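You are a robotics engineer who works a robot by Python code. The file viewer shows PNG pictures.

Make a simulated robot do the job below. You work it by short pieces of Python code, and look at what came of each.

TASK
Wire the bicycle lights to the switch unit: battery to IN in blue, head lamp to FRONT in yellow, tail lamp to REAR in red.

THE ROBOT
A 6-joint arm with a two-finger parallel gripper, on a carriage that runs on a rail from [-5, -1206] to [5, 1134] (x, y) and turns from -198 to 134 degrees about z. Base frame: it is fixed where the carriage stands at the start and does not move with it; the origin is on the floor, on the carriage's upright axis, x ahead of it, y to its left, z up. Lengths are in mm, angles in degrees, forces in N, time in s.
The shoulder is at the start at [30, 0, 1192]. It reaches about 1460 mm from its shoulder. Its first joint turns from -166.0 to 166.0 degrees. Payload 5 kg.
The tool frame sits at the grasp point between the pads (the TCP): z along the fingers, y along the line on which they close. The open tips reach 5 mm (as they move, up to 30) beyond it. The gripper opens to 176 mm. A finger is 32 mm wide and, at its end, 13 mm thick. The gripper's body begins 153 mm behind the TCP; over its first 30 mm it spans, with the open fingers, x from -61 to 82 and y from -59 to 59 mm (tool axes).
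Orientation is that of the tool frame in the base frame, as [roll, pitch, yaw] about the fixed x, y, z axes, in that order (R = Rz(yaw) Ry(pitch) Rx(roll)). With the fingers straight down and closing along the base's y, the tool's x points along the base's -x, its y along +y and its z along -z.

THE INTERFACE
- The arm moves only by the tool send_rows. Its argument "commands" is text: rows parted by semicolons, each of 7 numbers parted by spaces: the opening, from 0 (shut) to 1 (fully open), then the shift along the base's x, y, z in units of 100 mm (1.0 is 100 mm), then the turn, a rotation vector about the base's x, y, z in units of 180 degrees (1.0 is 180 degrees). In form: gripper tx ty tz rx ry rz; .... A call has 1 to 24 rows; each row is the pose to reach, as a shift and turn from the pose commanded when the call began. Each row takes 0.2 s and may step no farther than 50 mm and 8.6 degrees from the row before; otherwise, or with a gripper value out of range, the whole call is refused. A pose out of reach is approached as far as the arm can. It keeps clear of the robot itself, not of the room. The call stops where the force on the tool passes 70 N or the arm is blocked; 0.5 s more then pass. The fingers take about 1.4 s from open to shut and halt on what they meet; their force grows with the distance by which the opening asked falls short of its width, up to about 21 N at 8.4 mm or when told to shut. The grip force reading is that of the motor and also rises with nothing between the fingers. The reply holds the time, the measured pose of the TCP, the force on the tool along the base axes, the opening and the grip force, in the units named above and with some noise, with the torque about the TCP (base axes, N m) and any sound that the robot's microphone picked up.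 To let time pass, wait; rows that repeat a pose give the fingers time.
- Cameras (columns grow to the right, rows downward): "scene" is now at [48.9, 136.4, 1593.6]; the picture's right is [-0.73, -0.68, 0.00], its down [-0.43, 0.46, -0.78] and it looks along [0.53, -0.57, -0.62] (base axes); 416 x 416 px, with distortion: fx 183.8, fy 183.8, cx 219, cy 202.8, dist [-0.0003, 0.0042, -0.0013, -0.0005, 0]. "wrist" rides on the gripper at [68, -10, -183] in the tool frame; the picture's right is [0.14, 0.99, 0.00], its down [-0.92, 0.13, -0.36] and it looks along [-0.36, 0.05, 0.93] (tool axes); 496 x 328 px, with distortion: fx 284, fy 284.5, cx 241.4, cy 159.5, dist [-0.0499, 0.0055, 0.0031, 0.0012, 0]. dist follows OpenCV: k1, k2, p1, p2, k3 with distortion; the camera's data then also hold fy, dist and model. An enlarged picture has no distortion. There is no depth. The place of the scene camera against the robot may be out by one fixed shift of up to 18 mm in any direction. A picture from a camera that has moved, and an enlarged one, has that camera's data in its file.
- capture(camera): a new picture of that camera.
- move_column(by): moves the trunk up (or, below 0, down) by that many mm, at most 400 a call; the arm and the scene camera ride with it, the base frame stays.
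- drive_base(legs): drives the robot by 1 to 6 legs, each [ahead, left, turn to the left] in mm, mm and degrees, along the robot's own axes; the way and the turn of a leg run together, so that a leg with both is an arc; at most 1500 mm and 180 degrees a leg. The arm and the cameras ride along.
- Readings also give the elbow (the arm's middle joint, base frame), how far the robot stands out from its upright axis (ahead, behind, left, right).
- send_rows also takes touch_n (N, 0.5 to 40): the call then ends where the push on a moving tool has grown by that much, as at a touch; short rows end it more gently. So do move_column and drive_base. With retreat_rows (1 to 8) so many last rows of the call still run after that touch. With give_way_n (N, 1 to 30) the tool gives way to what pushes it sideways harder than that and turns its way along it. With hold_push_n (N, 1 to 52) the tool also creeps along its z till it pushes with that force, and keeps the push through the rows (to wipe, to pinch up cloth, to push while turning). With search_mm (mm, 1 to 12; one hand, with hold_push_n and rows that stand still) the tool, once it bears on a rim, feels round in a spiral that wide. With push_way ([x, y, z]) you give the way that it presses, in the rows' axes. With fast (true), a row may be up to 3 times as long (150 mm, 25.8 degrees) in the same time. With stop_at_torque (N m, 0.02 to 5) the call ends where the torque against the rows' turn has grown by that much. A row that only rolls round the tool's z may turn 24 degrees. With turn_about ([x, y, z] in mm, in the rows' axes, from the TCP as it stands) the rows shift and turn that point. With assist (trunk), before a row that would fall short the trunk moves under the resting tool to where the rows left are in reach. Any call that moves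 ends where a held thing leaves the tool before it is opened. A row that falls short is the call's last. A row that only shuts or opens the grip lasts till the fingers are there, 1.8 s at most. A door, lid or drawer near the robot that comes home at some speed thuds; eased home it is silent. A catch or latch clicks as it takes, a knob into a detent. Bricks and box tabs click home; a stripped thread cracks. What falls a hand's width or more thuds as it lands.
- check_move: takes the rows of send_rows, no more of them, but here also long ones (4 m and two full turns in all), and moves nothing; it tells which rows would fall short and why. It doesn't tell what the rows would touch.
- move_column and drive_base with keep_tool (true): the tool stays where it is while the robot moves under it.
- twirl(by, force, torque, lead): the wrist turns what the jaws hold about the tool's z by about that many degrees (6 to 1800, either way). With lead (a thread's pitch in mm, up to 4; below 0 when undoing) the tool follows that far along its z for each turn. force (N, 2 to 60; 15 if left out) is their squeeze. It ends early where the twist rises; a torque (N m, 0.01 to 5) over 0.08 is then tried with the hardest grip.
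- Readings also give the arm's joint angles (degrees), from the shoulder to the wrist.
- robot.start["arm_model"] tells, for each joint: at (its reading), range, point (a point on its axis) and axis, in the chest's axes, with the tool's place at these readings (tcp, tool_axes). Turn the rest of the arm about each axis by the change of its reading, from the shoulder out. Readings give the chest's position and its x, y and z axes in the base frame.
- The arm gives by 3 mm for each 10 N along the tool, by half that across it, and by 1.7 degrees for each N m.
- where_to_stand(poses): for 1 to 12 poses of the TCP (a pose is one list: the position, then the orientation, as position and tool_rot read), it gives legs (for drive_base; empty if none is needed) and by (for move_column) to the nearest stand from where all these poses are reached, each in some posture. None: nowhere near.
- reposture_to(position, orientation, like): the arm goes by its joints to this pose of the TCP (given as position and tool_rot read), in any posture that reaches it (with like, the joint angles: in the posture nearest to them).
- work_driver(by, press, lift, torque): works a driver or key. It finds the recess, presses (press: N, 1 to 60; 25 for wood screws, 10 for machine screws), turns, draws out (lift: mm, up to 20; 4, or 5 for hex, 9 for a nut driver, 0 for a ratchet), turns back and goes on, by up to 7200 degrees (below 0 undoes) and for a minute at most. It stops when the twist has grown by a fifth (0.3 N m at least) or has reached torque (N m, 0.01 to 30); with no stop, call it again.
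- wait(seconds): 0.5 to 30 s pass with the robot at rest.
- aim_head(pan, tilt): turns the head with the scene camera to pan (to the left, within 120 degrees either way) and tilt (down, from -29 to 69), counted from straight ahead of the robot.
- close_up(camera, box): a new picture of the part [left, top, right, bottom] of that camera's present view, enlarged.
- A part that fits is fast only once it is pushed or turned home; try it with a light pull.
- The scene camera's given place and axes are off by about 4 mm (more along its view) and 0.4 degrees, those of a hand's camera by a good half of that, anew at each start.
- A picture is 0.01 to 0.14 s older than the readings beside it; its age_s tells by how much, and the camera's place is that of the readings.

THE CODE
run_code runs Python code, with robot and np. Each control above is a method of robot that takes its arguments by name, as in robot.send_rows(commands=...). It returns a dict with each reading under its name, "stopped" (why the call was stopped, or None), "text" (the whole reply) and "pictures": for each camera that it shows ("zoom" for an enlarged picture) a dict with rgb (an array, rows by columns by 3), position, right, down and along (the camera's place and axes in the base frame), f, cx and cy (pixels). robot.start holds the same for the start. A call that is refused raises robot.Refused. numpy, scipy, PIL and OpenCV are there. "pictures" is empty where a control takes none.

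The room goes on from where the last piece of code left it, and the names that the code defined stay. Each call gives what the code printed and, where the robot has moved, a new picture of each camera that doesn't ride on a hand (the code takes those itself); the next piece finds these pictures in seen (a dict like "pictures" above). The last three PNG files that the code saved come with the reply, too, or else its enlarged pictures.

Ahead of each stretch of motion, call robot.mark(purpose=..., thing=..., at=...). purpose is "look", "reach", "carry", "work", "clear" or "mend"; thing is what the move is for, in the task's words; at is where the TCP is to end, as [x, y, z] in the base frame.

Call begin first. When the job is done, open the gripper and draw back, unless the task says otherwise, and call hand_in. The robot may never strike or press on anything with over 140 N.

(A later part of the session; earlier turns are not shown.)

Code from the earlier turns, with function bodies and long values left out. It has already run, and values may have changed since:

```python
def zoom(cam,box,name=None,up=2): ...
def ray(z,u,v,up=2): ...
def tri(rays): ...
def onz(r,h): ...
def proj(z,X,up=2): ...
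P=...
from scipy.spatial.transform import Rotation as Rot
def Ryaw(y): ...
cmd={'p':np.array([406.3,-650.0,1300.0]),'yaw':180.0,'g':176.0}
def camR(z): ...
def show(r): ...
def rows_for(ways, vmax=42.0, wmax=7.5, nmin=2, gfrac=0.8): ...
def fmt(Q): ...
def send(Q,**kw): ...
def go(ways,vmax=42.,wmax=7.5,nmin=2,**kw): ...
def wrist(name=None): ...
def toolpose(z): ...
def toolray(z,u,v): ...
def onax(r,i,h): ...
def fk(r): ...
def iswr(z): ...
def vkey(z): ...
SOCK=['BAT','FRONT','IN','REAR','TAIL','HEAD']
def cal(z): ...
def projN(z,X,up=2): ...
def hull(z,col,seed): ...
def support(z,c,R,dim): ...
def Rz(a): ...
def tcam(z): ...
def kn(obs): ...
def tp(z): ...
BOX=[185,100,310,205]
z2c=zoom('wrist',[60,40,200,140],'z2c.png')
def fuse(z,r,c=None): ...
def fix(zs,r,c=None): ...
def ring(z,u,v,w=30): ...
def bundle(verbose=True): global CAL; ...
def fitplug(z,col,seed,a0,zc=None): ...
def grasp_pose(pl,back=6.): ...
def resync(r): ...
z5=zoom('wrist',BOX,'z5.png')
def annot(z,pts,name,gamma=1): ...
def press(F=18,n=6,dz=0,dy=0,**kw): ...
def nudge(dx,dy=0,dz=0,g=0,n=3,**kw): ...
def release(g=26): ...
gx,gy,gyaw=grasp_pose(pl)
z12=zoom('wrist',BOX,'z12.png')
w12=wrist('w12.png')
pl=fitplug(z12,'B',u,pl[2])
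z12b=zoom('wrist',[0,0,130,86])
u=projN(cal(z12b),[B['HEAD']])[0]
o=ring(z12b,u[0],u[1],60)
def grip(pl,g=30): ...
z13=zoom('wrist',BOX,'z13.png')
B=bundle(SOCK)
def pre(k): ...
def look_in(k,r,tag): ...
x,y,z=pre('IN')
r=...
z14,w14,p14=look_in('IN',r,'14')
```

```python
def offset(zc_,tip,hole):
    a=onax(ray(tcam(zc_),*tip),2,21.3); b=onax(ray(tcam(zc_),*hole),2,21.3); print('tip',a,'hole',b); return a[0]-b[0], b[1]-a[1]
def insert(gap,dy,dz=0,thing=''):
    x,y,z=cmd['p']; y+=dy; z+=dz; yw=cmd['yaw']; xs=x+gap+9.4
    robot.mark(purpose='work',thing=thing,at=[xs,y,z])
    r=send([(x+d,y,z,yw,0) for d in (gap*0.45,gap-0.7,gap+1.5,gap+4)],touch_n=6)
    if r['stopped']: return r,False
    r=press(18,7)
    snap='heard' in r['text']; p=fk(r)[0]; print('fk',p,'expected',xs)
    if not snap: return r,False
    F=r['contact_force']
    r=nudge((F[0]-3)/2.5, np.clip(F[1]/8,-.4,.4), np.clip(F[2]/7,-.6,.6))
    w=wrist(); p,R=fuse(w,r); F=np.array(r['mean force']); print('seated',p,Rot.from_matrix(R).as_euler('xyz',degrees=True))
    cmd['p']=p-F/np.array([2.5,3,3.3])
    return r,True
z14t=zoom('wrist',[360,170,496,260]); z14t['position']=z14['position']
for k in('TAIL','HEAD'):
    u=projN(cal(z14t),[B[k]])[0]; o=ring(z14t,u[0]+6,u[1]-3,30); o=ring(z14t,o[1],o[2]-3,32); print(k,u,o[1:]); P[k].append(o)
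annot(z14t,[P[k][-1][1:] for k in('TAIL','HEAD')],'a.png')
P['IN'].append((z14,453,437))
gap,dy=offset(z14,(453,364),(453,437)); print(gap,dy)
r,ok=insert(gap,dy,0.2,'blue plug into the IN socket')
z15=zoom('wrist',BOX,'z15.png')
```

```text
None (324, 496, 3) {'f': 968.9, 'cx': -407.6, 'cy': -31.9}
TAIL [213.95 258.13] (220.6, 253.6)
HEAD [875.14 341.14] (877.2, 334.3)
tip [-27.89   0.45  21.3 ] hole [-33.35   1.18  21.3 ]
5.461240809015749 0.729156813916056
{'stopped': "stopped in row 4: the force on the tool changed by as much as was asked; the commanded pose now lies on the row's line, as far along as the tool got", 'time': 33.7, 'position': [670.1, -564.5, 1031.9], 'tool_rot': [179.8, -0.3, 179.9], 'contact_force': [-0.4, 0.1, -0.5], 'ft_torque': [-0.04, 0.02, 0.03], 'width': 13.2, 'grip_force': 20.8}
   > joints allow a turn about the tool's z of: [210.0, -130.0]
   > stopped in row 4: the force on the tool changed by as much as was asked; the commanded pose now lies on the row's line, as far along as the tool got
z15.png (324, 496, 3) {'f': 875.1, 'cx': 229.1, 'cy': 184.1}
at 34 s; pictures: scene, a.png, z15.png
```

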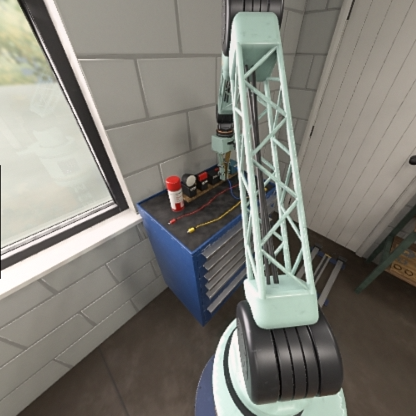

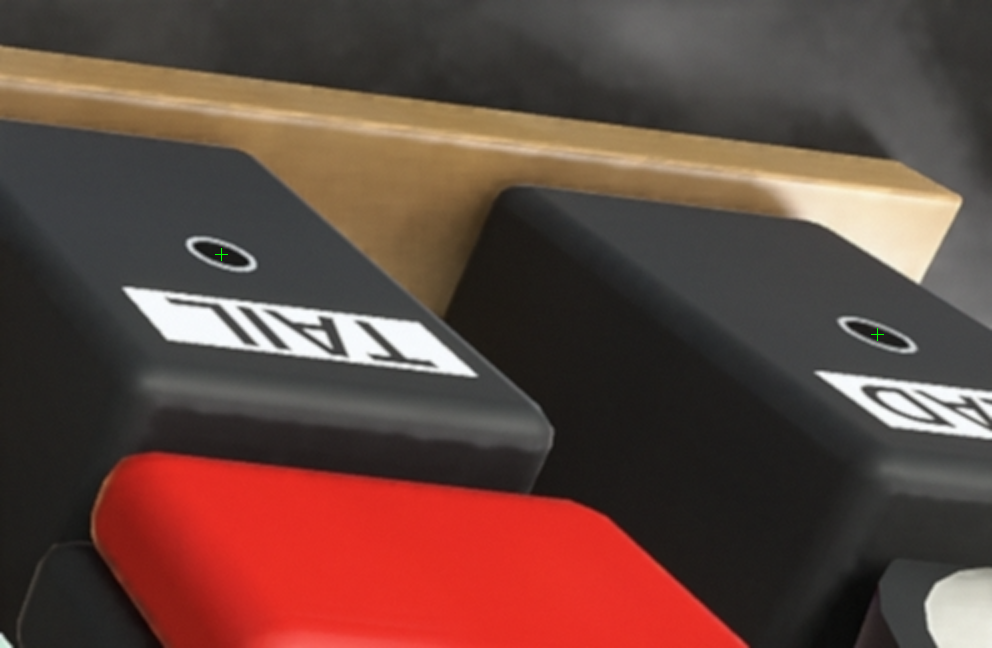

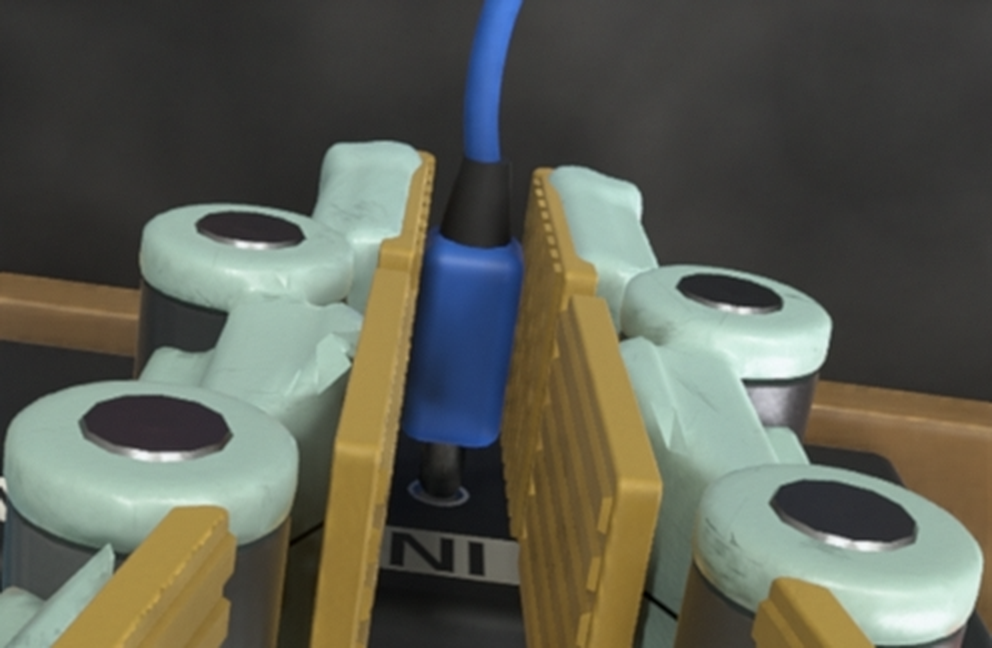

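```python
z15c=zoom('wrist',[200,150,284,205]); p15=fix([z15c],r); print(fk(r)[0]); annot(z15c,[],'z15c.png',0.55)
zs15=zoom('scene',[195,140,265,210],'zs15.png')
```

```text
None (324, 496, 3) {'f': 1673.2, 'cx': 244.6, 'cy': 56.1}
tcp [ 670.01 -563.8  1031.14] [179.78  -0.27 179.78]
[ 669.58 -563.34 1030.87]
zs15.png (416, 416, 3) {'f': 1091.8, 'cx': 142.5, 'cy': 372.5}
at 34 s; pictures: z15c.png, zs15.png
```

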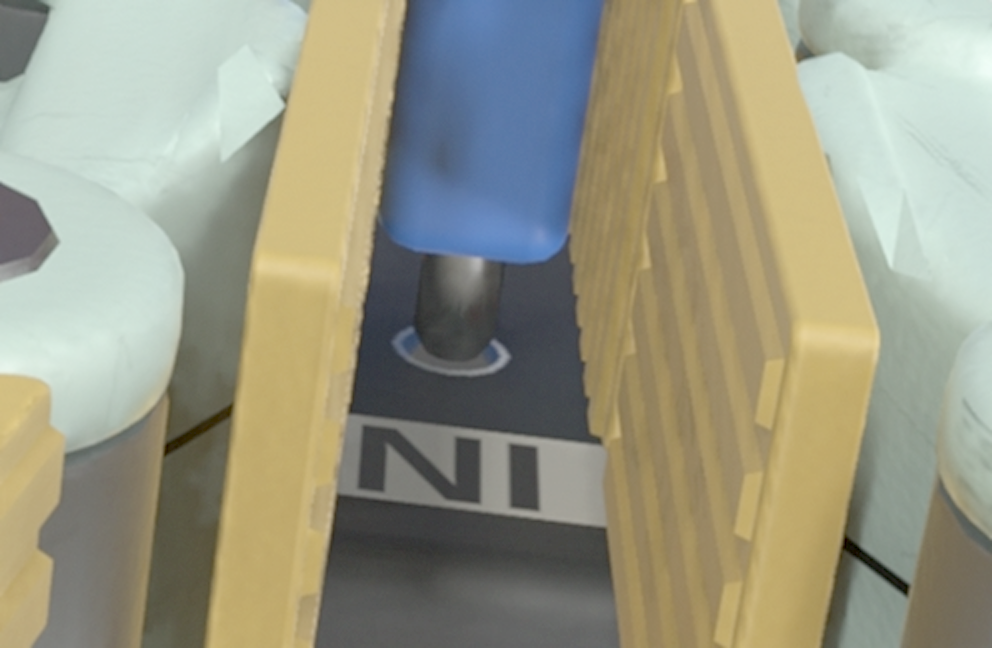

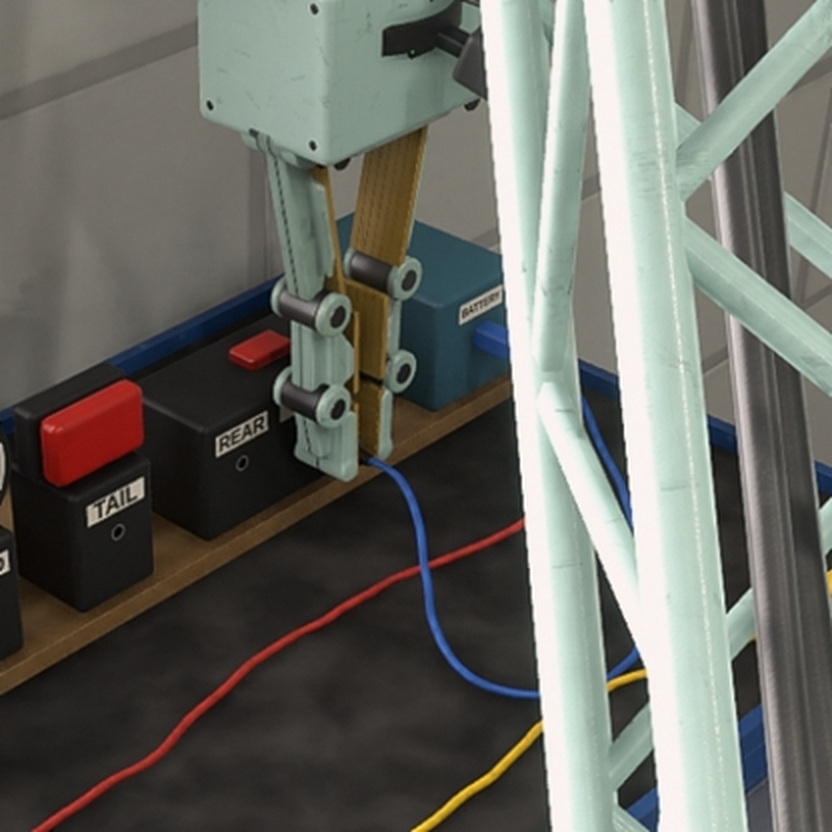

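```python
r=press(18,6,dz=-0.7,search_mm=2); print(fk(r)[0])
z16=zoom('wrist',BOX,'z16.png')
```

```text
{'stopped': 'stopped in row 6: it sank and bears again, or is held from two sides; the commanded pose is now the measured one', 'time': 37.5, 'position': [680.8, -563.6, 1032.5], 'tool_rot': [-180.0, -3.3, 179.6], 'contact_force': [-1.2, -0.9, 0.7], 'ft_torque': [-0.06, 0.12, -0.04], 'width': 13.2, 'grip_force': 20.9}
   > mean force: [-7.9, -0.06, 1.73]
   > joints allow a turn about the tool's z of: [210.0, -130.0]
   > the tool went since the first touch: [7.9, 0.3, 0.9]
   > heard: snap
   > stopped in row 6: it sank and bears again, or is held from two sides; the commanded pose is now the measured one
[ 680.49 -563.9  1032.41]
z16.png (324, 496, 3) {'f': 875.1, 'cx': 229.1, 'cy': 184.1}
at 38 s; pictures: scene, z16.png
```

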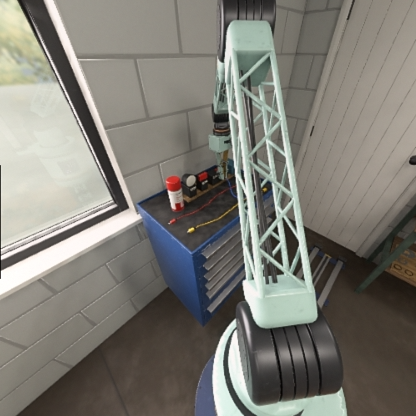

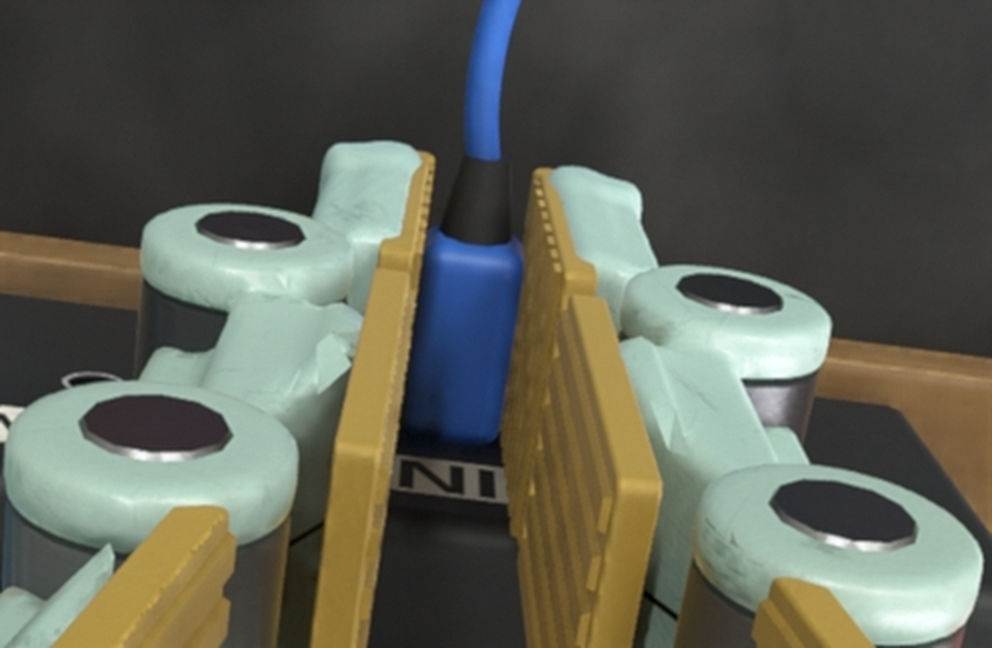

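```python
r=nudge(-1.8,-0.2,0.1)
z17=zoom('wrist',BOX,'z17.png'); p17=fix([z17],r); print(fk(r)[0],Rot.from_matrix(fk(r)[1]).as_euler('xyz',degrees=True))
zs17=zoom('scene',[205,160,285,240],'zs17.png'); r17=r
```

```text
{'stopped': None, 'time': 38.2, 'position': [680.7, -563.6, 1032.4], 'tool_rot': [-179.9, -3.0, 179.6], 'contact_force': [1.9, -2.1, -1.4], 'ft_torque': [-0.04, -0.07, -0.06], 'width': 12.9, 'grip_force': 21.2}
   > mean force: [1.46, -2.71, -0.46]
   > joints allow a turn about the tool's z of: [210.0, -130.0]
z17.png (324, 496, 3) {'f': 875.1, 'cx': 229.1, 'cy': 184.1}
tcp [ 680.63 -563.91 1032.52] [-179.92   -2.95  179.58]
[ 680.25 -564.   1032.52] [-179.87   -2.95  179.56]
zs17.png (416, 416, 3) {'f': 954.3, 'cx': 72.6, 'cy': 222.2}
at 38 s; pictures: scene, z17.png, zs17.png
```

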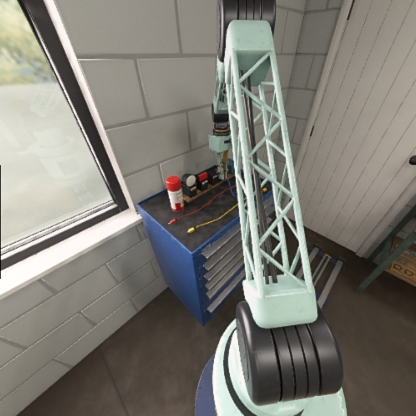

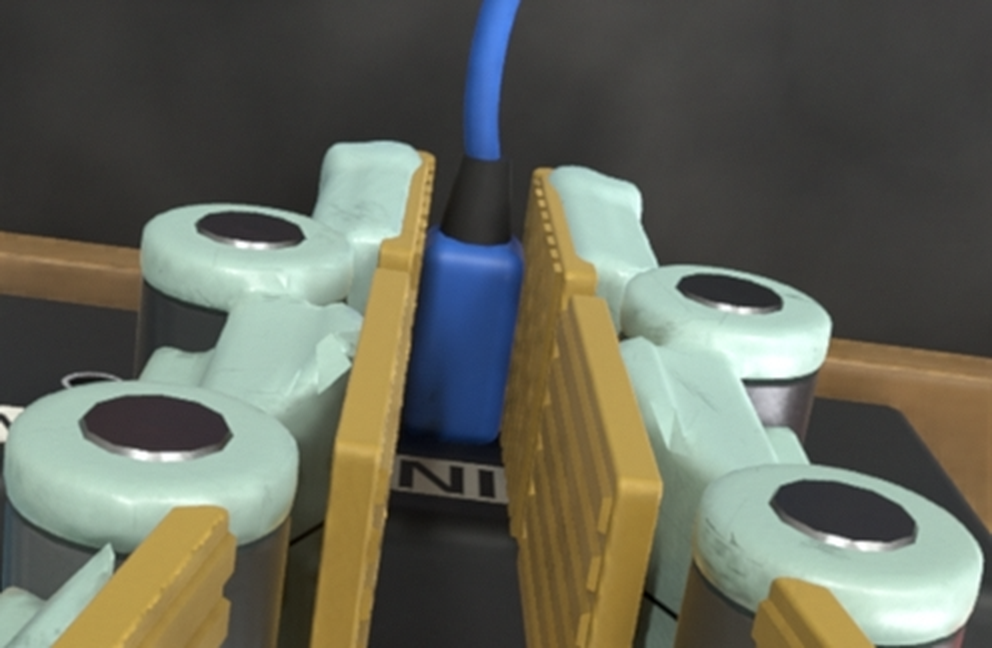

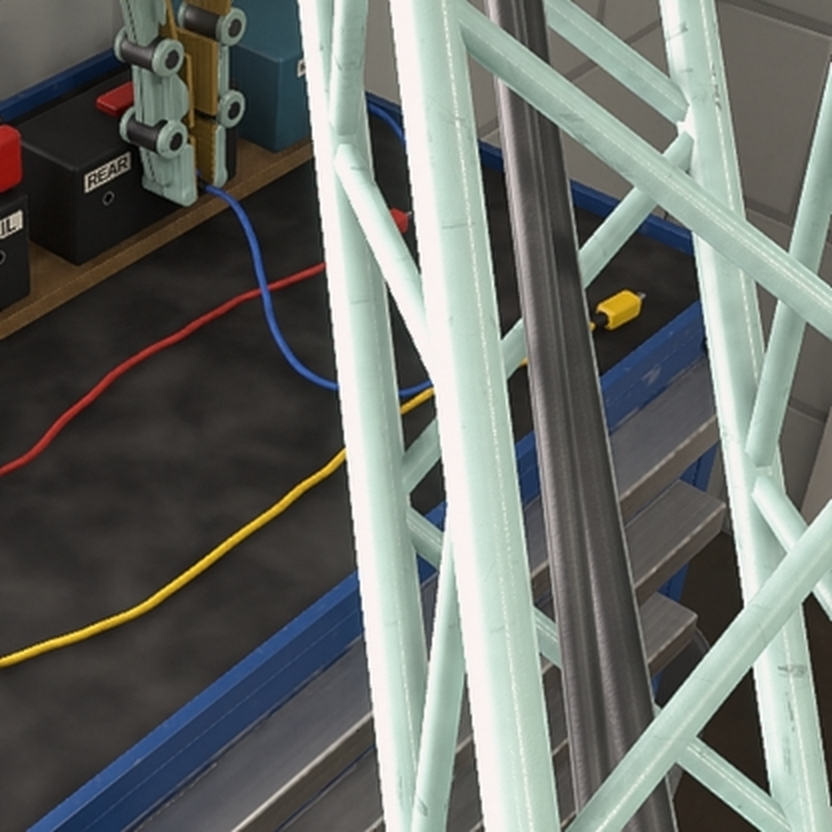

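```python
B=bundle(SOCK+['Yr','Rr'])
for uv in[(121,0),(141,330),(160,647)]: print('lip foot',onz(ray(cal(z2c),*uv),959.6))
for uv in[(58,0),(100,647)]: print('lip top',onax(ray(cal(z2c),*uv),0,428))
ply=fitplug(z2c,'Y',(339,380),-98)
fitplug(zs17,'Y',(619,310),-98); print(grasp_pose(ply))
print('finger outer',onax(ray(tcam(z5),713,205),0,14.5),onax(ray(tcam(z5),248,150),0,14.5))
```

```text
cost 15.8 109 wrist [-0.2  -1.05 -1.18  0.04 -0.07  0.1 ] [0.51 0.67 1.49 0.1  0.1  0.09] scene [-4.1  10.93 -7.06 -0.47  0.01 -0.11] 
zo,zc,hw,zs,zp [   3.15   28.09   15.73 1008.59  965.88] [1.53 1.93 0.26 1.74 1.75]
BAT [ 697.19 -704.36 1008.71] [0.55 0.42 1.75]
FRONT [ 697.74 -609.22 1008.54] [0.52 0.37 1.74]
IN [ 698.23 -564.03 1008.5 ] [0.5  0.4  1.74]
REAR [ 698.43 -519.08 1008.7 ] [0.54 0.46 1.75]
TAIL [ 698.59 -434.01 1008.61] [0.56 0.48 1.75]
HEAD [ 699.02 -348.99 1008.5 ] [0.61 0.52 1.75]
Yr [ 454.52 -681.97  965.93] [0.46 0.44 1.78]
Rr [ 602.67 -660.7   965.75] [0.46 0.39 1.8 ]
lip foot [ 427.37 -642.7   959.6 ]
lip foot [ 426.71 -680.91  959.6 ]
lip foot [ 425.97 -722.71  959.6 ]
lip top [ 428.   -643.18  972.72]
lip top [ 428.   -717.38  975.79]
plug [ 453.89 -682.23  -98.35] rms 1.3  free z [ 454.58 -681.9   967.32  -98.54]
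plug [ 454.75 -681.6   -95.61] rms 1.52  free z [ 478.7  -730.31  929.47  -99.17]
(np.float64(454.76032822563866), np.float64(-676.2887991346039), np.float64(81.64679475646413))
finger outer [14.5  28.98 26.49] [ 14.5  -28.7   22.98]
at 38 s; pictures: none, as the robot has not moved
```

```python
def release(g=24,Rnow=None):
    x,y,z=cmd['p']; yw=cmd['yaw']
    rv=np.zeros(3) if Rnow is None else Rot.from_matrix(Ryaw(yw)@Rnow.T).as_rotvec(degrees=True)/180
    rows=[(0.6,0,0),(0.6,0,0),(0.6,0,0),(-1,8,.4),(-6,26,1)]
    r=robot.send_rows(commands='; '.join('%.4f %.4f 0 %.4f %.5f %.5f %.5f'%(g/176,a/100,b/100,*(rv*t)) for a,b,t in rows))
    cmd['p']=cmd['p']+np.array([-6,0,26.]); cmd['g']=g; show(r); print('fk-cmd',fk(r)[0]-cmd['p']); return r
cmd['p']=p17-np.array(r17['mean force'])/np.array([2.5,3,3.3]); cmd['yaw']=179.6
robot.mark(purpose='clear',thing="blue plug in IN",at=[674,-564,1058])
r=release(24,Rot.from_euler('xyz',[180,-3.2,179.6],degrees=True).as_matrix())
gx,gy,gyaw=grasp_pose(ply)
robot.mark(purpose='reach',thing="yellow lead's first plug",at=[gx,gy,986])
r=go([(640,-578,1075,168,22),(500,-655,1058,102,20),(gx+3,gy+1,1026,gyaw+1,20),(gx+.8,gy,1010,gyaw,20)])
z18=zoom('wrist',BOX,'z18.png'); w18=wrist('w18.png'); p18=fix([z18,w18],r,cmd['p']); print(fk(r)[0],cmd)
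u=projN(cal(z18),[[ply[0],ply[1],966.]])[0]; pl=fitplug(z18,'Y',u,ply[2])
```

```text
{'stopped': None, 'time': 39.9, 'position': [673.1, -564.1, 1058.0], 'tool_rot': [-180.0, 0.2, 179.6], 'contact_force': [0.9, -0.3, 0.6], 'ft_torque': [-0.02, 0.04, 0.0], 'width': 24.0, 'grip_force': 0.1}
   > joints allow a turn about the tool's z of: [210.0, -130.0]
fk-cmd [-1.4  -0.37  0.06]
{'stopped': None, 'time': 43.7, 'position': [454.8, -678.5, 1010.4], 'tool_rot': [-180.0, -0.1, 81.6], 'contact_force': [-0.6, -0.2, 0.1], 'ft_torque': [0.01, -0.02, -0.01], 'width': 21.2, 'grip_force': 0.1}
   > joints allow a turn about the tool's z of: [130.0, -210.0]
z18.png (324, 496, 3) {'f': 875.1, 'cx': 229.1, 'cy': 184.1}
tcp [ 455.54 -677.16 1009.84] [-179.99    0.01   81.67]
[ 455.43 -676.82 1009.57] {'p': array([ 455.56, -676.29, 1010.  ]), 'yaw': np.float64(81.64679475646415), 'g': np.float64(20.0)}
plug [ 454.93 -681.32  -98.5 ] rms 0.94  free z [ 454.93 -681.27  966.01  -98.56]
at 44 s; pictures: scene, z18.png, w18.png
```

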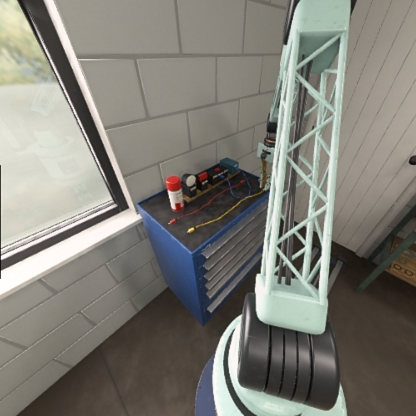

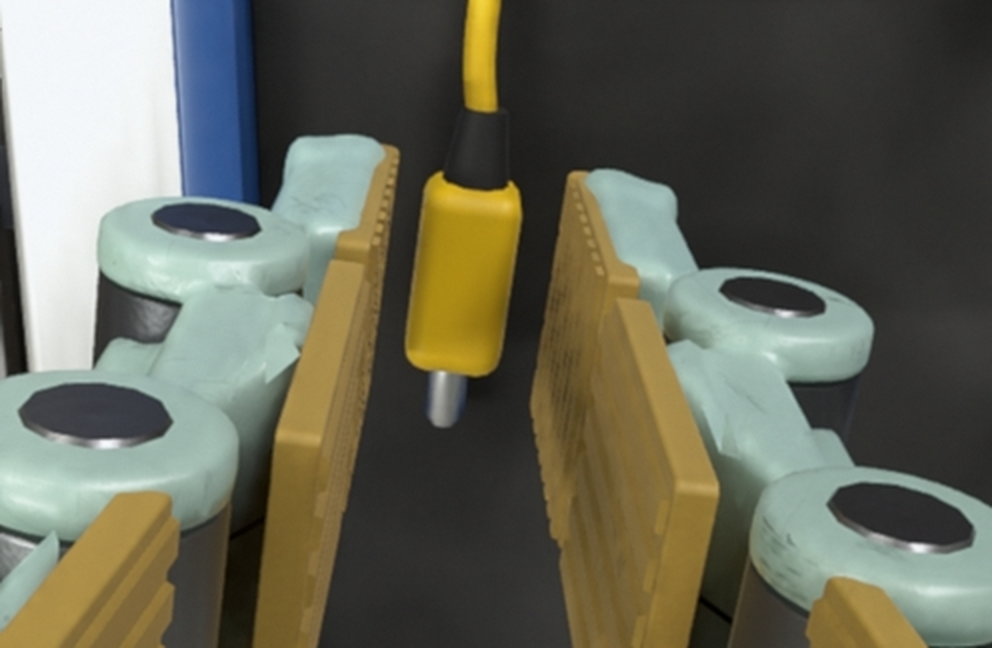

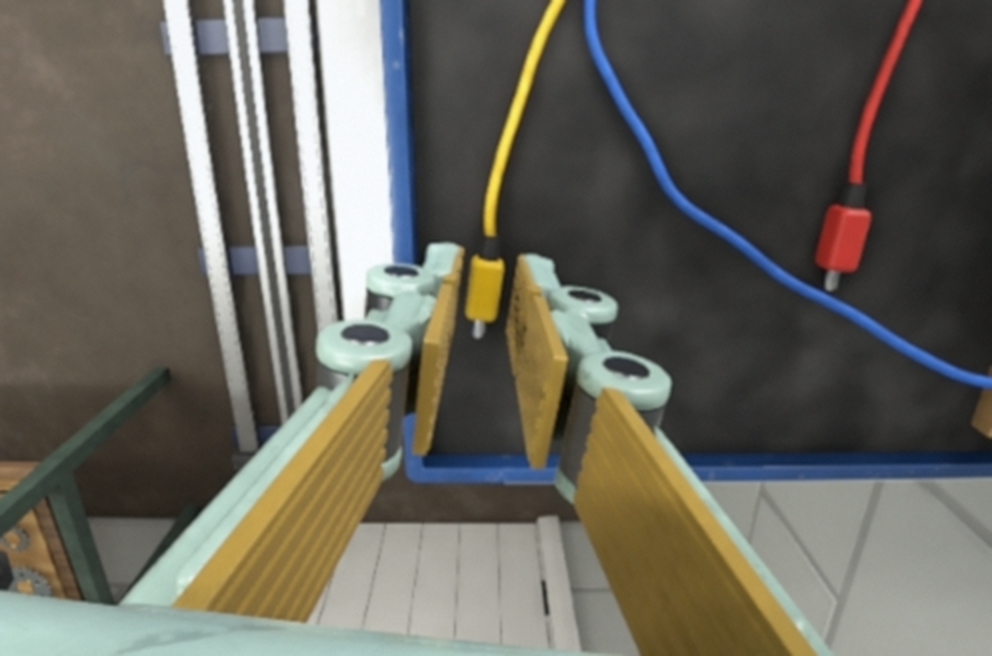

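```python
def grip(pl):
    gx,gy,gyaw=grasp_pose(pl); g=min(cmd['g'],21)
    Q=list(rows_for([(gx,gy,1000,gyaw,min(cmd['g'],24)),(gx,gy,987.5,gyaw,g)],vmax=14))+[(gx,gy,986.4,gyaw,16.5),(gx,gy,986.3,gyaw,16.5),(gx,gy,986.3,gyaw,0)]
    return send(Q)
cmd['p']=cmd['p']+np.array([0,-0.6,0])
r=grip(pl)
z19=zoom('wrist',BOX,'z19.png'); p19=fix([z19],r,cmd['p']); print(fk(r)[0],cmd['p'])
zs19=zoom('scene',[160,140,280,250],'zs19.png')
```

```text
{'stopped': None, 'time': 45.7, 'position': [455.4, -676.8, 987.7], 'tool_rot': [-180.0, 0.0, 81.6], 'contact_force': [0.7, 0.6, 5.8], 'ft_torque': [0.02, 0.01, 0.02], 'width': 13.3, 'grip_force': 18.8}
   > joints allow a turn about the tool's z of: [130.0, -210.0]
z19.png (324, 496, 3) {'f': 875.1, 'cx': 229.1, 'cy': 184.1}
tcp [ 455.27 -675.76  986.92] [179.91   0.    81.65]
[ 454.21 -675.11  986.87] [ 455.81 -675.38  986.3 ]
zs19.png (416, 416, 3) {'f': 636.4, 'cx': 204.3, 'cy': 234.6}
at 46 s; pictures: scene, z19.png, zs19.png
```

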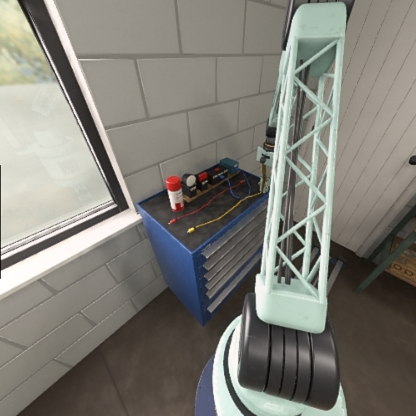

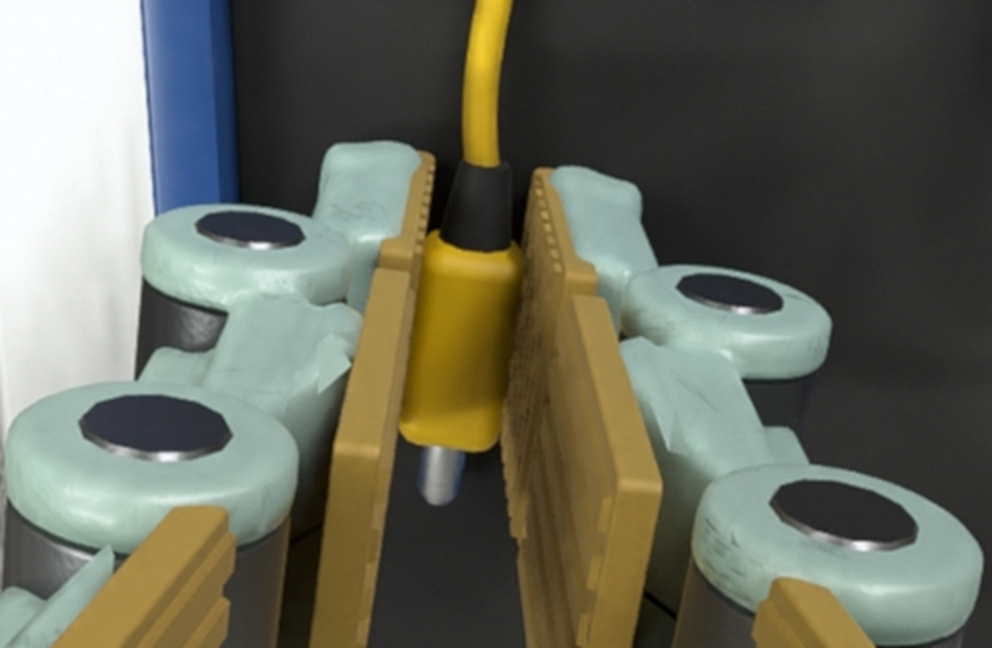

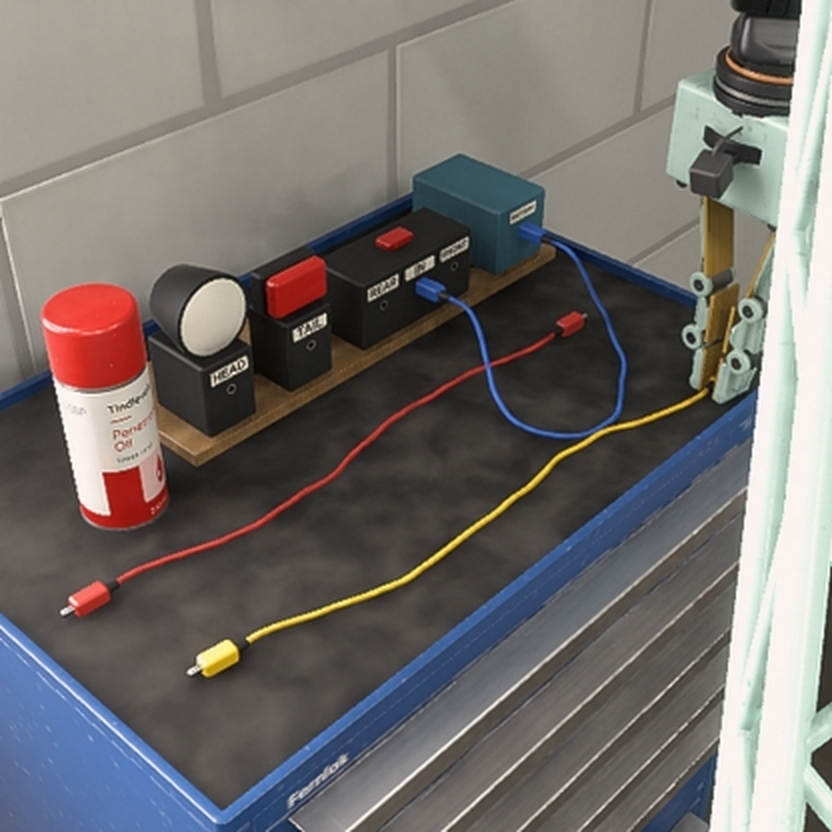

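```python
x,y,z=pre('FRONT'); z=1031.0
robot.mark(purpose='carry',thing="yellow plug to the FRONT socket",at=[x,y,z])
r=go([(457,-673,1008,83,0),(485,-640,1085,100,0),(590,-622,1085,155,0),(645,-611,1040,177,0),(x,y,z,179.7,0)],vmax=24)
z20,w20,p20=look_in('FRONT',r,'20'); print(fk(r)[0])
zs20=zoom('scene',[160,140,280,250],'zs20.png')
```

```text
{'stopped': None, 'time': 50.1, 'position': [664.4, -608.5, 1031.5], 'tool_rot': [179.9, 0.3, 179.5], 'contact_force': [0.6, 0.5, -1.0], 'ft_torque': [-0.02, 0.0, -0.01], 'width': 13.3, 'grip_force': 19.4}
   > joints allow a turn about the tool's z of: [210.0, -120.0]
None (324, 496, 3) {'f': 1673.2, 'cx': 244.6, 'cy': 56.1}
tcp [ 664.66 -609.17 1030.92] [179.94   0.53 179.47]
pred [441.46 419.84] cmd [ 664.55 -609.22 1031.  ]
[ 664.05 -609.28 1030.89]
zs20.png (416, 416, 3) {'f': 636.4, 'cx': 204.3, 'cy': 234.6}
at 50 s; pictures: scene, w20.png, z20.png, zs20.png
```

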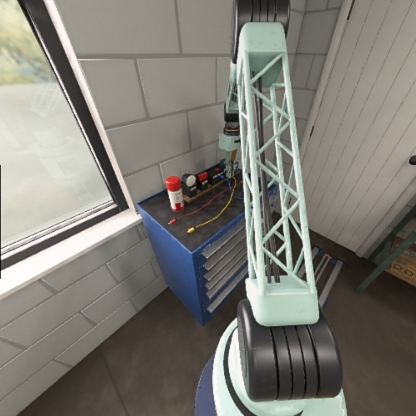

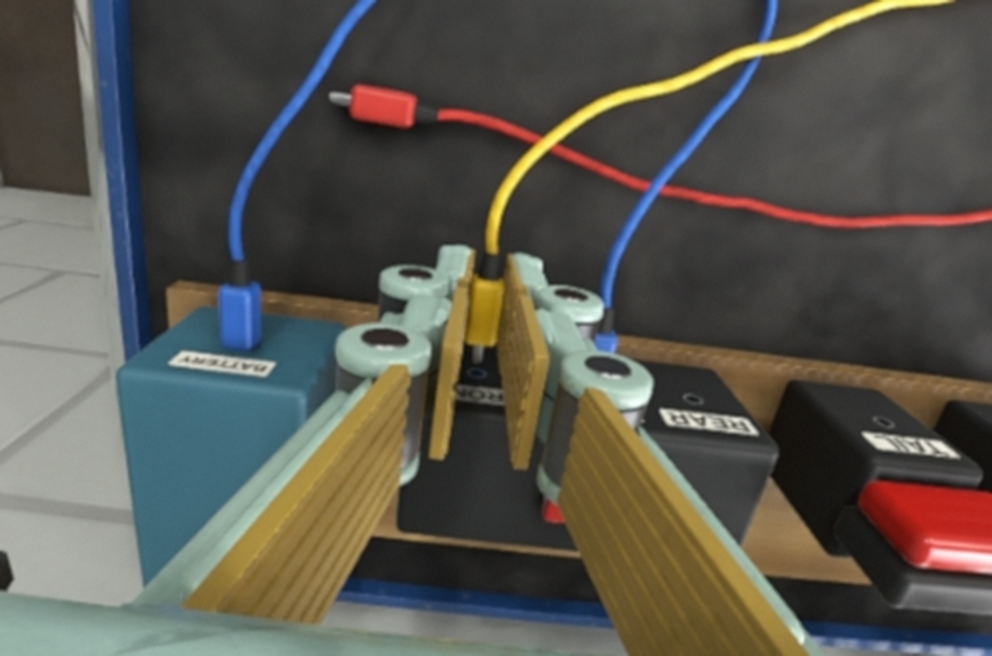

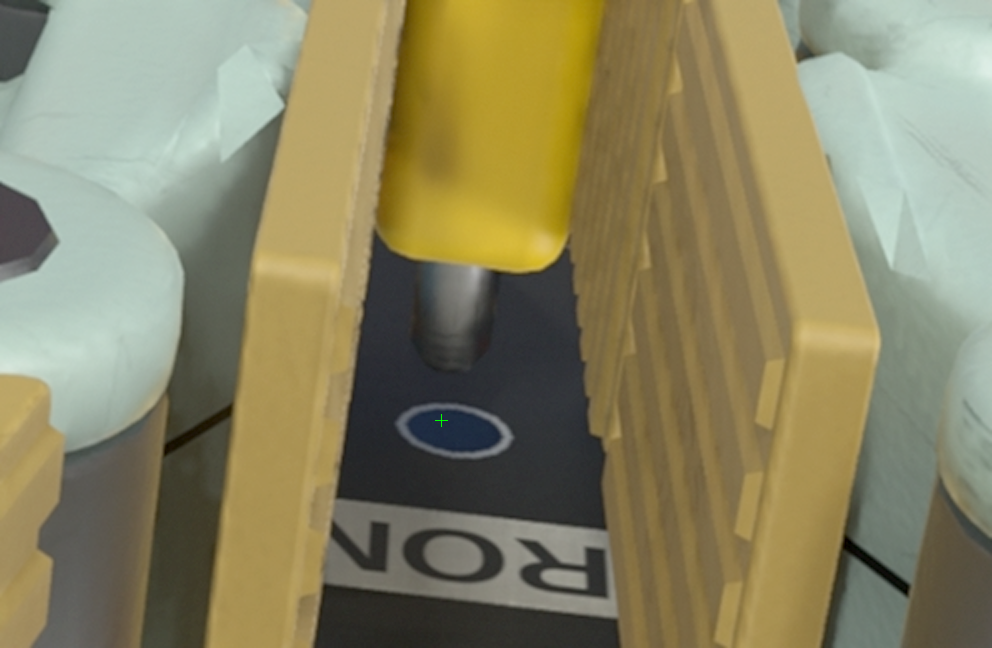

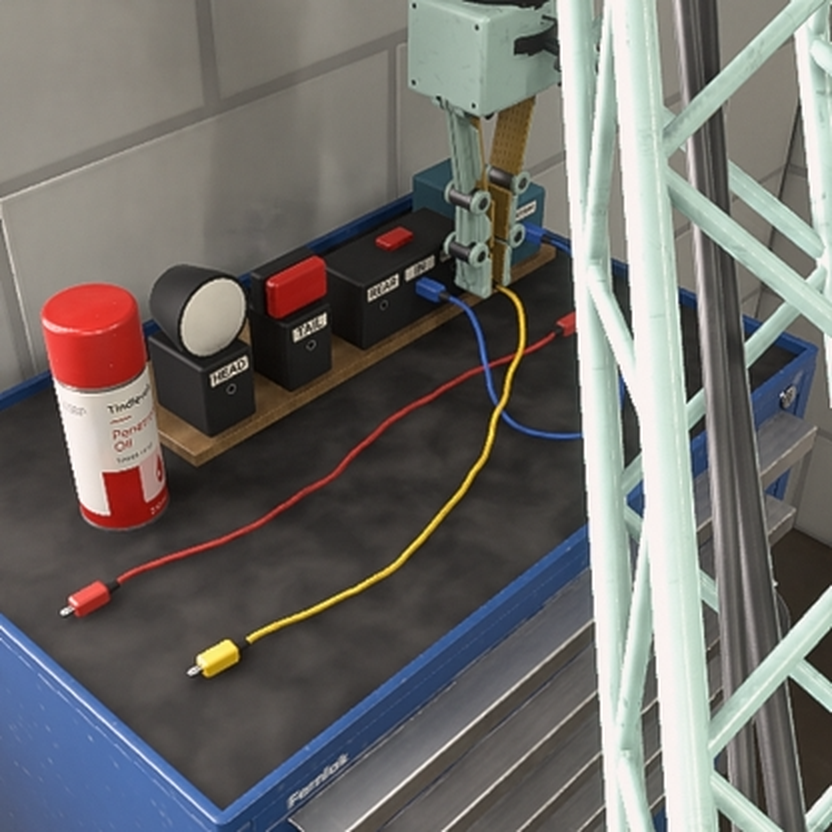

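```python
def insert(gap,dy,dz=0,thing=''):
    x,y,z=cmd['p']; y+=dy; z+=dz; yw=cmd['yaw']; xs=x+gap+9.7
    robot.mark(purpose='work',thing=thing,at=[xs,y,z])
    r=send([(x+d,y,z,yw,0) for d in (gap*0.4,gap-0.8,gap+1.2,gap+3.5,gap+6,gap+8.5,gap+11,gap+13,gap+14.7,gap+14.7)],touch_n=18)
    snap='heard' in r['text']; print('fk',fk(r)[0],'expected',xs)
    if r['stopped'] or not snap: return r,False
    F=np.array(r['contact_force']); c=cmd['p']+np.array([(F[0]-3)/2.5,np.clip(F[1]/8,-.4,.4),np.clip(F[2]/7,-.6,.6)])
    r=send([(*c,yw,0)]*3); print('fk',fk(r)[0],'cmd',cmd['p'])
    return r,True
gap,dy=offset(z20,(448.5,371),(455,430.5)); print(gap,dy)
r,ok=insert(gap,dy,-0.4,'yellow plug into the FRONT socket')
z21=zoom('wrist',BOX,'z21.png')
```

```text
tip [-28.47   0.12  21.3 ] hole [-32.87   1.16  21.3 ]
4.392142906550831 1.0322423884958098
{'stopped': None, 'time': 52.4, 'position': [678.9, -609.7, 1030.3], 'tool_rot': [179.9, -0.4, 179.8], 'contact_force': [-13.1, -2.3, 4.2], 'ft_torque': [-0.01, 0.21, -0.05], 'width': 13.3, 'grip_force': 19.6}
   > joints allow a turn about the tool's z of: [210.0, -130.0]
   > heard: snap
fk [ 678.93 -609.91 1030.46] expected 678.6423002559753
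{'stopped': None, 'time': 53.1, 'position': [678.4, -609.6, 1030.0], 'tool_rot': [-179.9, 0.3, 179.8], 'contact_force': [5.9, -1.9, -0.4], 'ft_torque': [-0.02, -0.07, -0.09], 'width': 13.3, 'grip_force': 19.2}
   > mean force: [4.2, -2.99, -0.21]
   > joints allow a turn about the tool's z of: [210.0, -130.0]
fk [ 679.26 -608.91 1031.33] cmd [ 677.2  -608.48 1031.2 ]
z21.png (324, 496, 3) {'f': 875.1, 'cx': 229.1, 'cy': 184.1}
at 53 s; pictures: scene, z21.png
```

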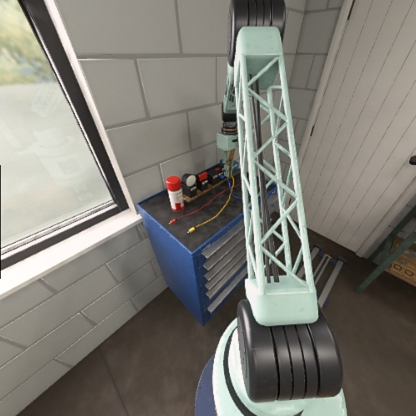

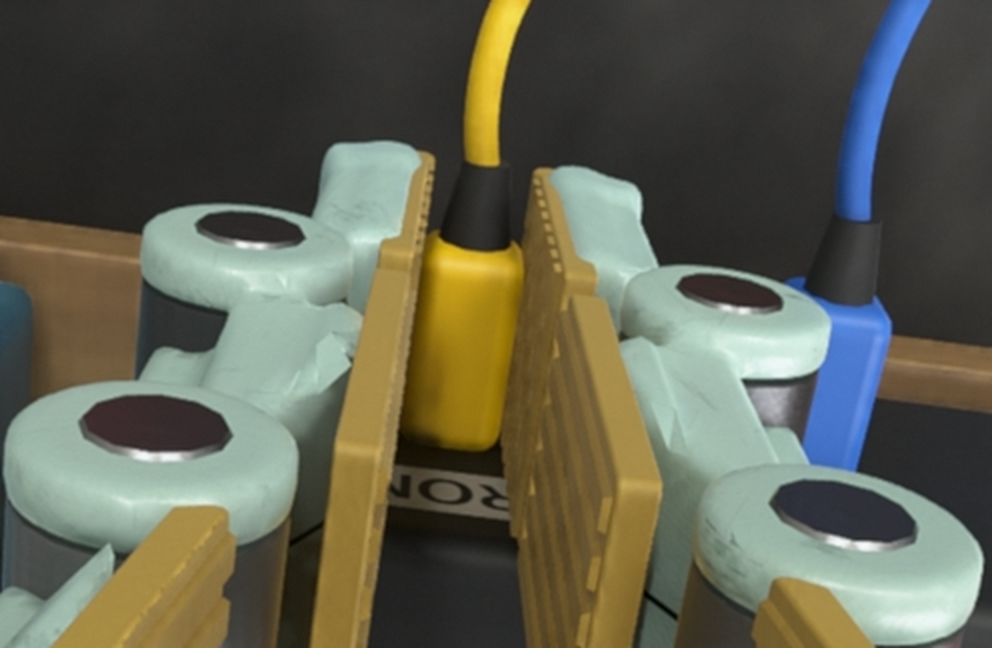

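```python
zs21=zoom('scene',[155,180,225,250])
u=projN(cal(zs21),[[522,-181,966]])[0]; pl=fitplug(zs21,'Y',u,83)
robot.mark(purpose='clear',thing="yellow plug in FRONT",at=list(cmd['p']+[-6,0,26]))
r=release(24)
gx,gy,gyaw=grasp_pose(pl)
robot.mark(purpose='reach',thing="yellow lead's second plug",at=[gx,gy,986])
r=go([(640,-570,1085,188,26),(540,-300,1075,245,26),(gx,gy-8,1035,gyaw-1,26),(gx,gy,1010,gyaw,26)])
z22=zoom('wrist',BOX,'z22.png'); w22=wrist('w22.png'); z22b=zoom('wrist',[30,100,170,210],'z22b.png'); p22=fix([z22,w22,z22b],r,cmd['p']); print(fk(r)[0],cmd)
u=projN(cal(z22),[[pl[0],pl[1],966.]])[0]; pl=fitplug(z22,'Y',u,pl[2])
```

```text
None (416, 416, 3) {'f': 1091.8, 'cx': 380.2, 'cy': 135.1}
plug [ 520.15 -183.02  102.45] rms 3.08  free z [ 550.51 -204.12  926.87   95.48]
{'stopped': None, 'time': 56.0, 'position': [671.0, -608.8, 1057.0], 'tool_rot': [179.9, 0.4, 179.9], 'contact_force': [0.0, -0.2, 0.3], 'ft_torque': [-0.03, -0.03, 0.0], 'width': 24.0, 'grip_force': 0.1}
   > joints allow a turn about the tool's z of: [210.0, -130.0]
fk-cmd [ 0.31 -0.2   0.75]
{'stopped': None, 'time': 59.9, 'position': [519.6, -189.2, 1010.4], 'tool_rot': [179.7, 0.0, -77.5], 'contact_force': [-0.2, -0.2, 0.0], 'ft_torque': [-0.04, -0.1, 0.0], 'width': 24.0, 'grip_force': 0.0}
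   > joints allow a turn about the tool's z of: [290.0, -50.0]
z22.png (324, 496, 3) {'f': 875.1, 'cx': 229.1, 'cy': 184.1}
z22b.png (324, 496, 3) {'f': 812.5, 'cx': 663.5, 'cy': 177.2}
tcp [ 520.86 -189.02 1009.79] [179.79   0.09 -77.49]
[ 521.28 -189.45 1009.8 ] {'p': array([ 521.44, -188.88, 1010.  ]), 'yaw': np.float64(282.44976274882856), 'g': np.float64(26.0)}
plug [ 522.16 -183.11   89.44] rms 5.1  free z [ 520.49 -179.35  952.3    91.29]
at 60 s; pictures: scene, z22.png, w22.png, z22b.png
```

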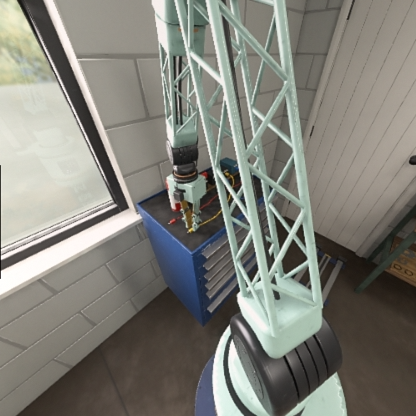

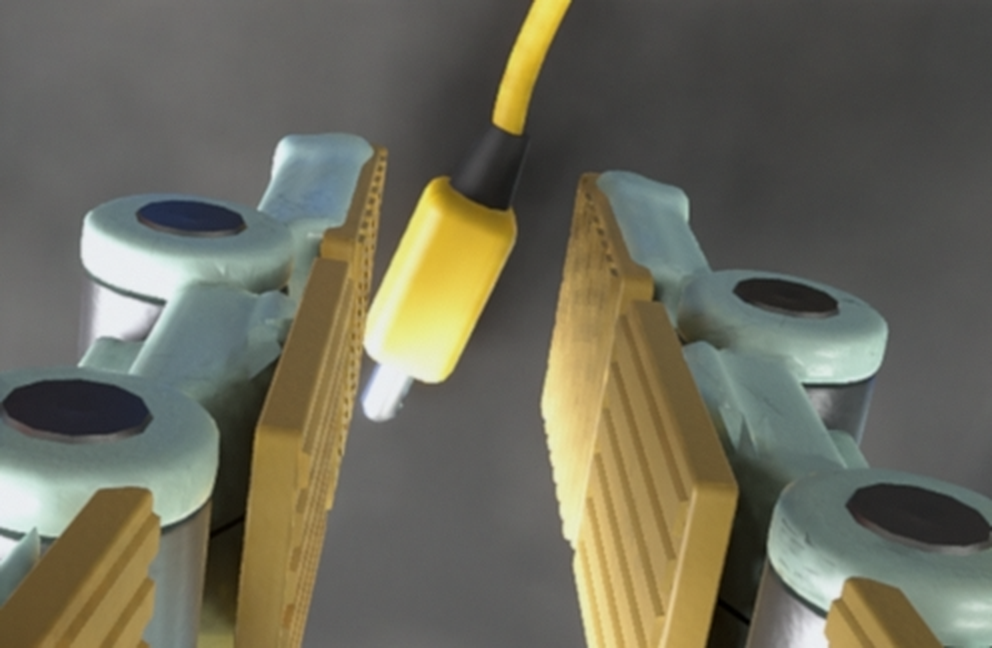

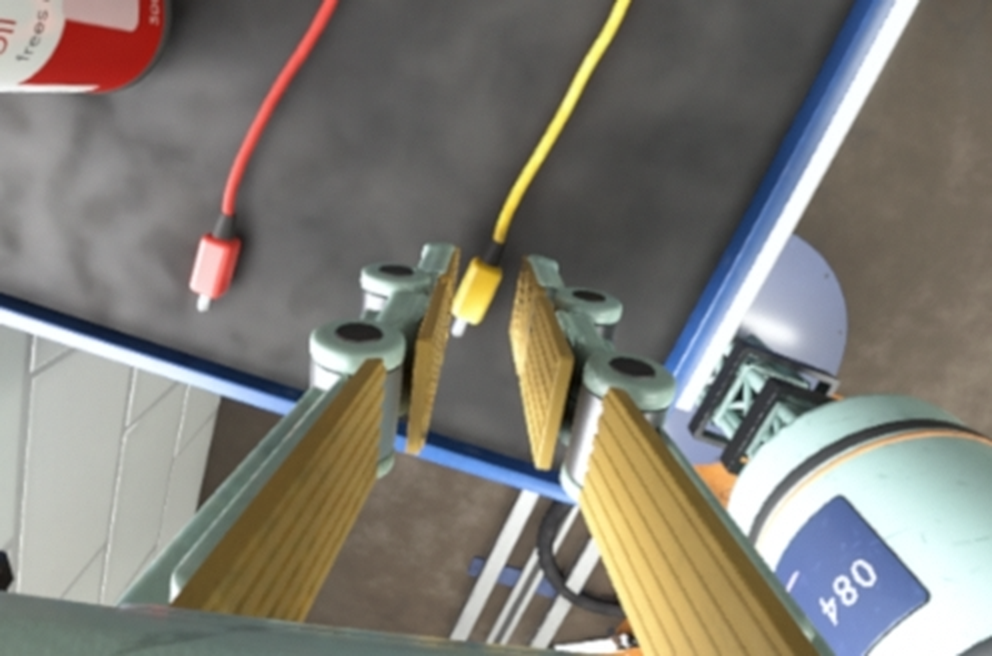

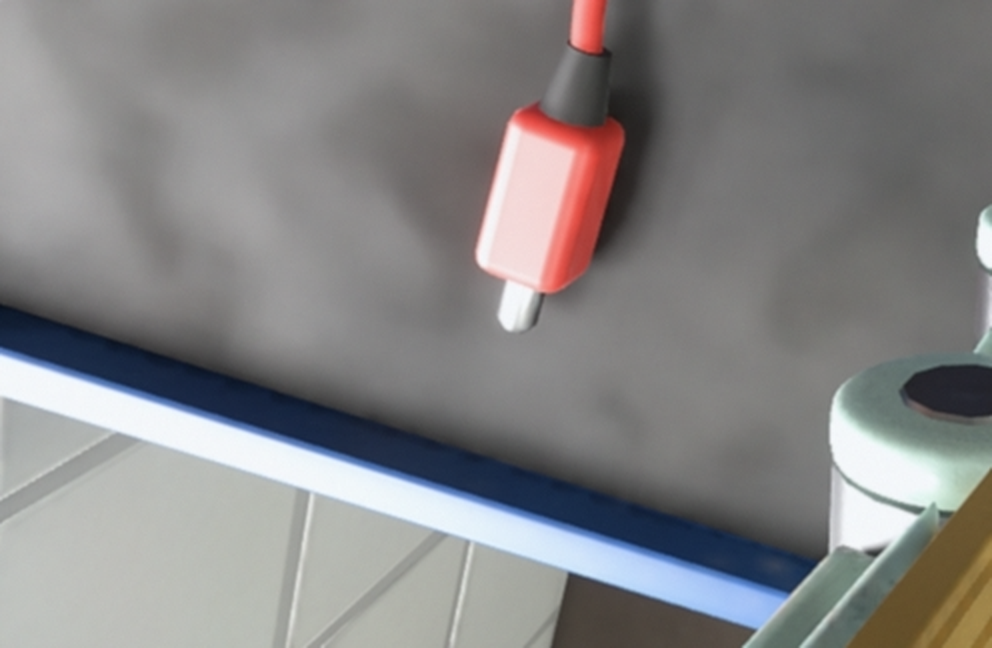

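```python
def plug2(z,tip,cab):
    a=onz(ray(cal(z),*tip),CAL[16]); b=onz(ray(cal(z),*cab),CAL[16]); d=a-b; c=(a+b)/2
    o=np.array([c[0],c[1],np.degrees(np.arctan2(d[1],d[0]))]); print(o,'len',np.linalg.norm(d).round(2)); return o
plug2(z18,(442,427),(483,110)); plug2(z12,(435,446),(480,134))
pl=plug2(z22,(377,420),(509,131))
plr=plug2(z22b,(516,332),(589,49))
```

```text
[ 454.94 -681.47  -97.47] len 45.84
[ 568.03 -274.57   90.68] len 45.6
[ 522.09 -182.95   86.7 ] len 45.41
[ 629.25 -155.9    87.45] len 45.88
at 60 s; pictures: none, as the robot has not moved
```

```python
pl=np.array([522.05,-182.8,86.0])
def grip(pl,zg=986.5):
    gx,gy,gyaw=grasp_pose(pl); g=min(cmd['g'],21)
    Q=list(rows_for([(gx,gy,999,gyaw,min(cmd['g'],24)),(gx,gy,987.7,gyaw,g)],vmax=14))+[(gx,gy,zg+.1,gyaw,16.5),(gx,gy,zg,gyaw,16.5),(gx,gy,zg,gyaw,0)]
    return send(Q)
r=grip(pl)
z23=zoom('wrist',BOX,'z23.png'); p23=fix([z23],r,cmd['p']); print(fk(r)[0],cmd['p'])
```

```text
{'stopped': None, 'time': 61.9, 'position': [519.8, -188.7, 988.4], 'tool_rot': [179.9, 0.1, -94.0], 'contact_force': [-0.4, 1.3, 7.6], 'ft_torque': [0.11, 0.02, 0.01], 'width': 13.1, 'grip_force': 20.2}
   > joints allow a turn about the tool's z of: [280.0, -60.0]
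z23.png (324, 496, 3) {'f': 875.1, 'cx': 229.1, 'cy': 184.1}
tcp [ 521.14 -188.71  987.75] [179.87   0.12 -94.04]
[ 521.42 -188.63  988.04] [ 521.63 -188.79  986.5 ]
at 62 s; pictures: scene, z23.png
```

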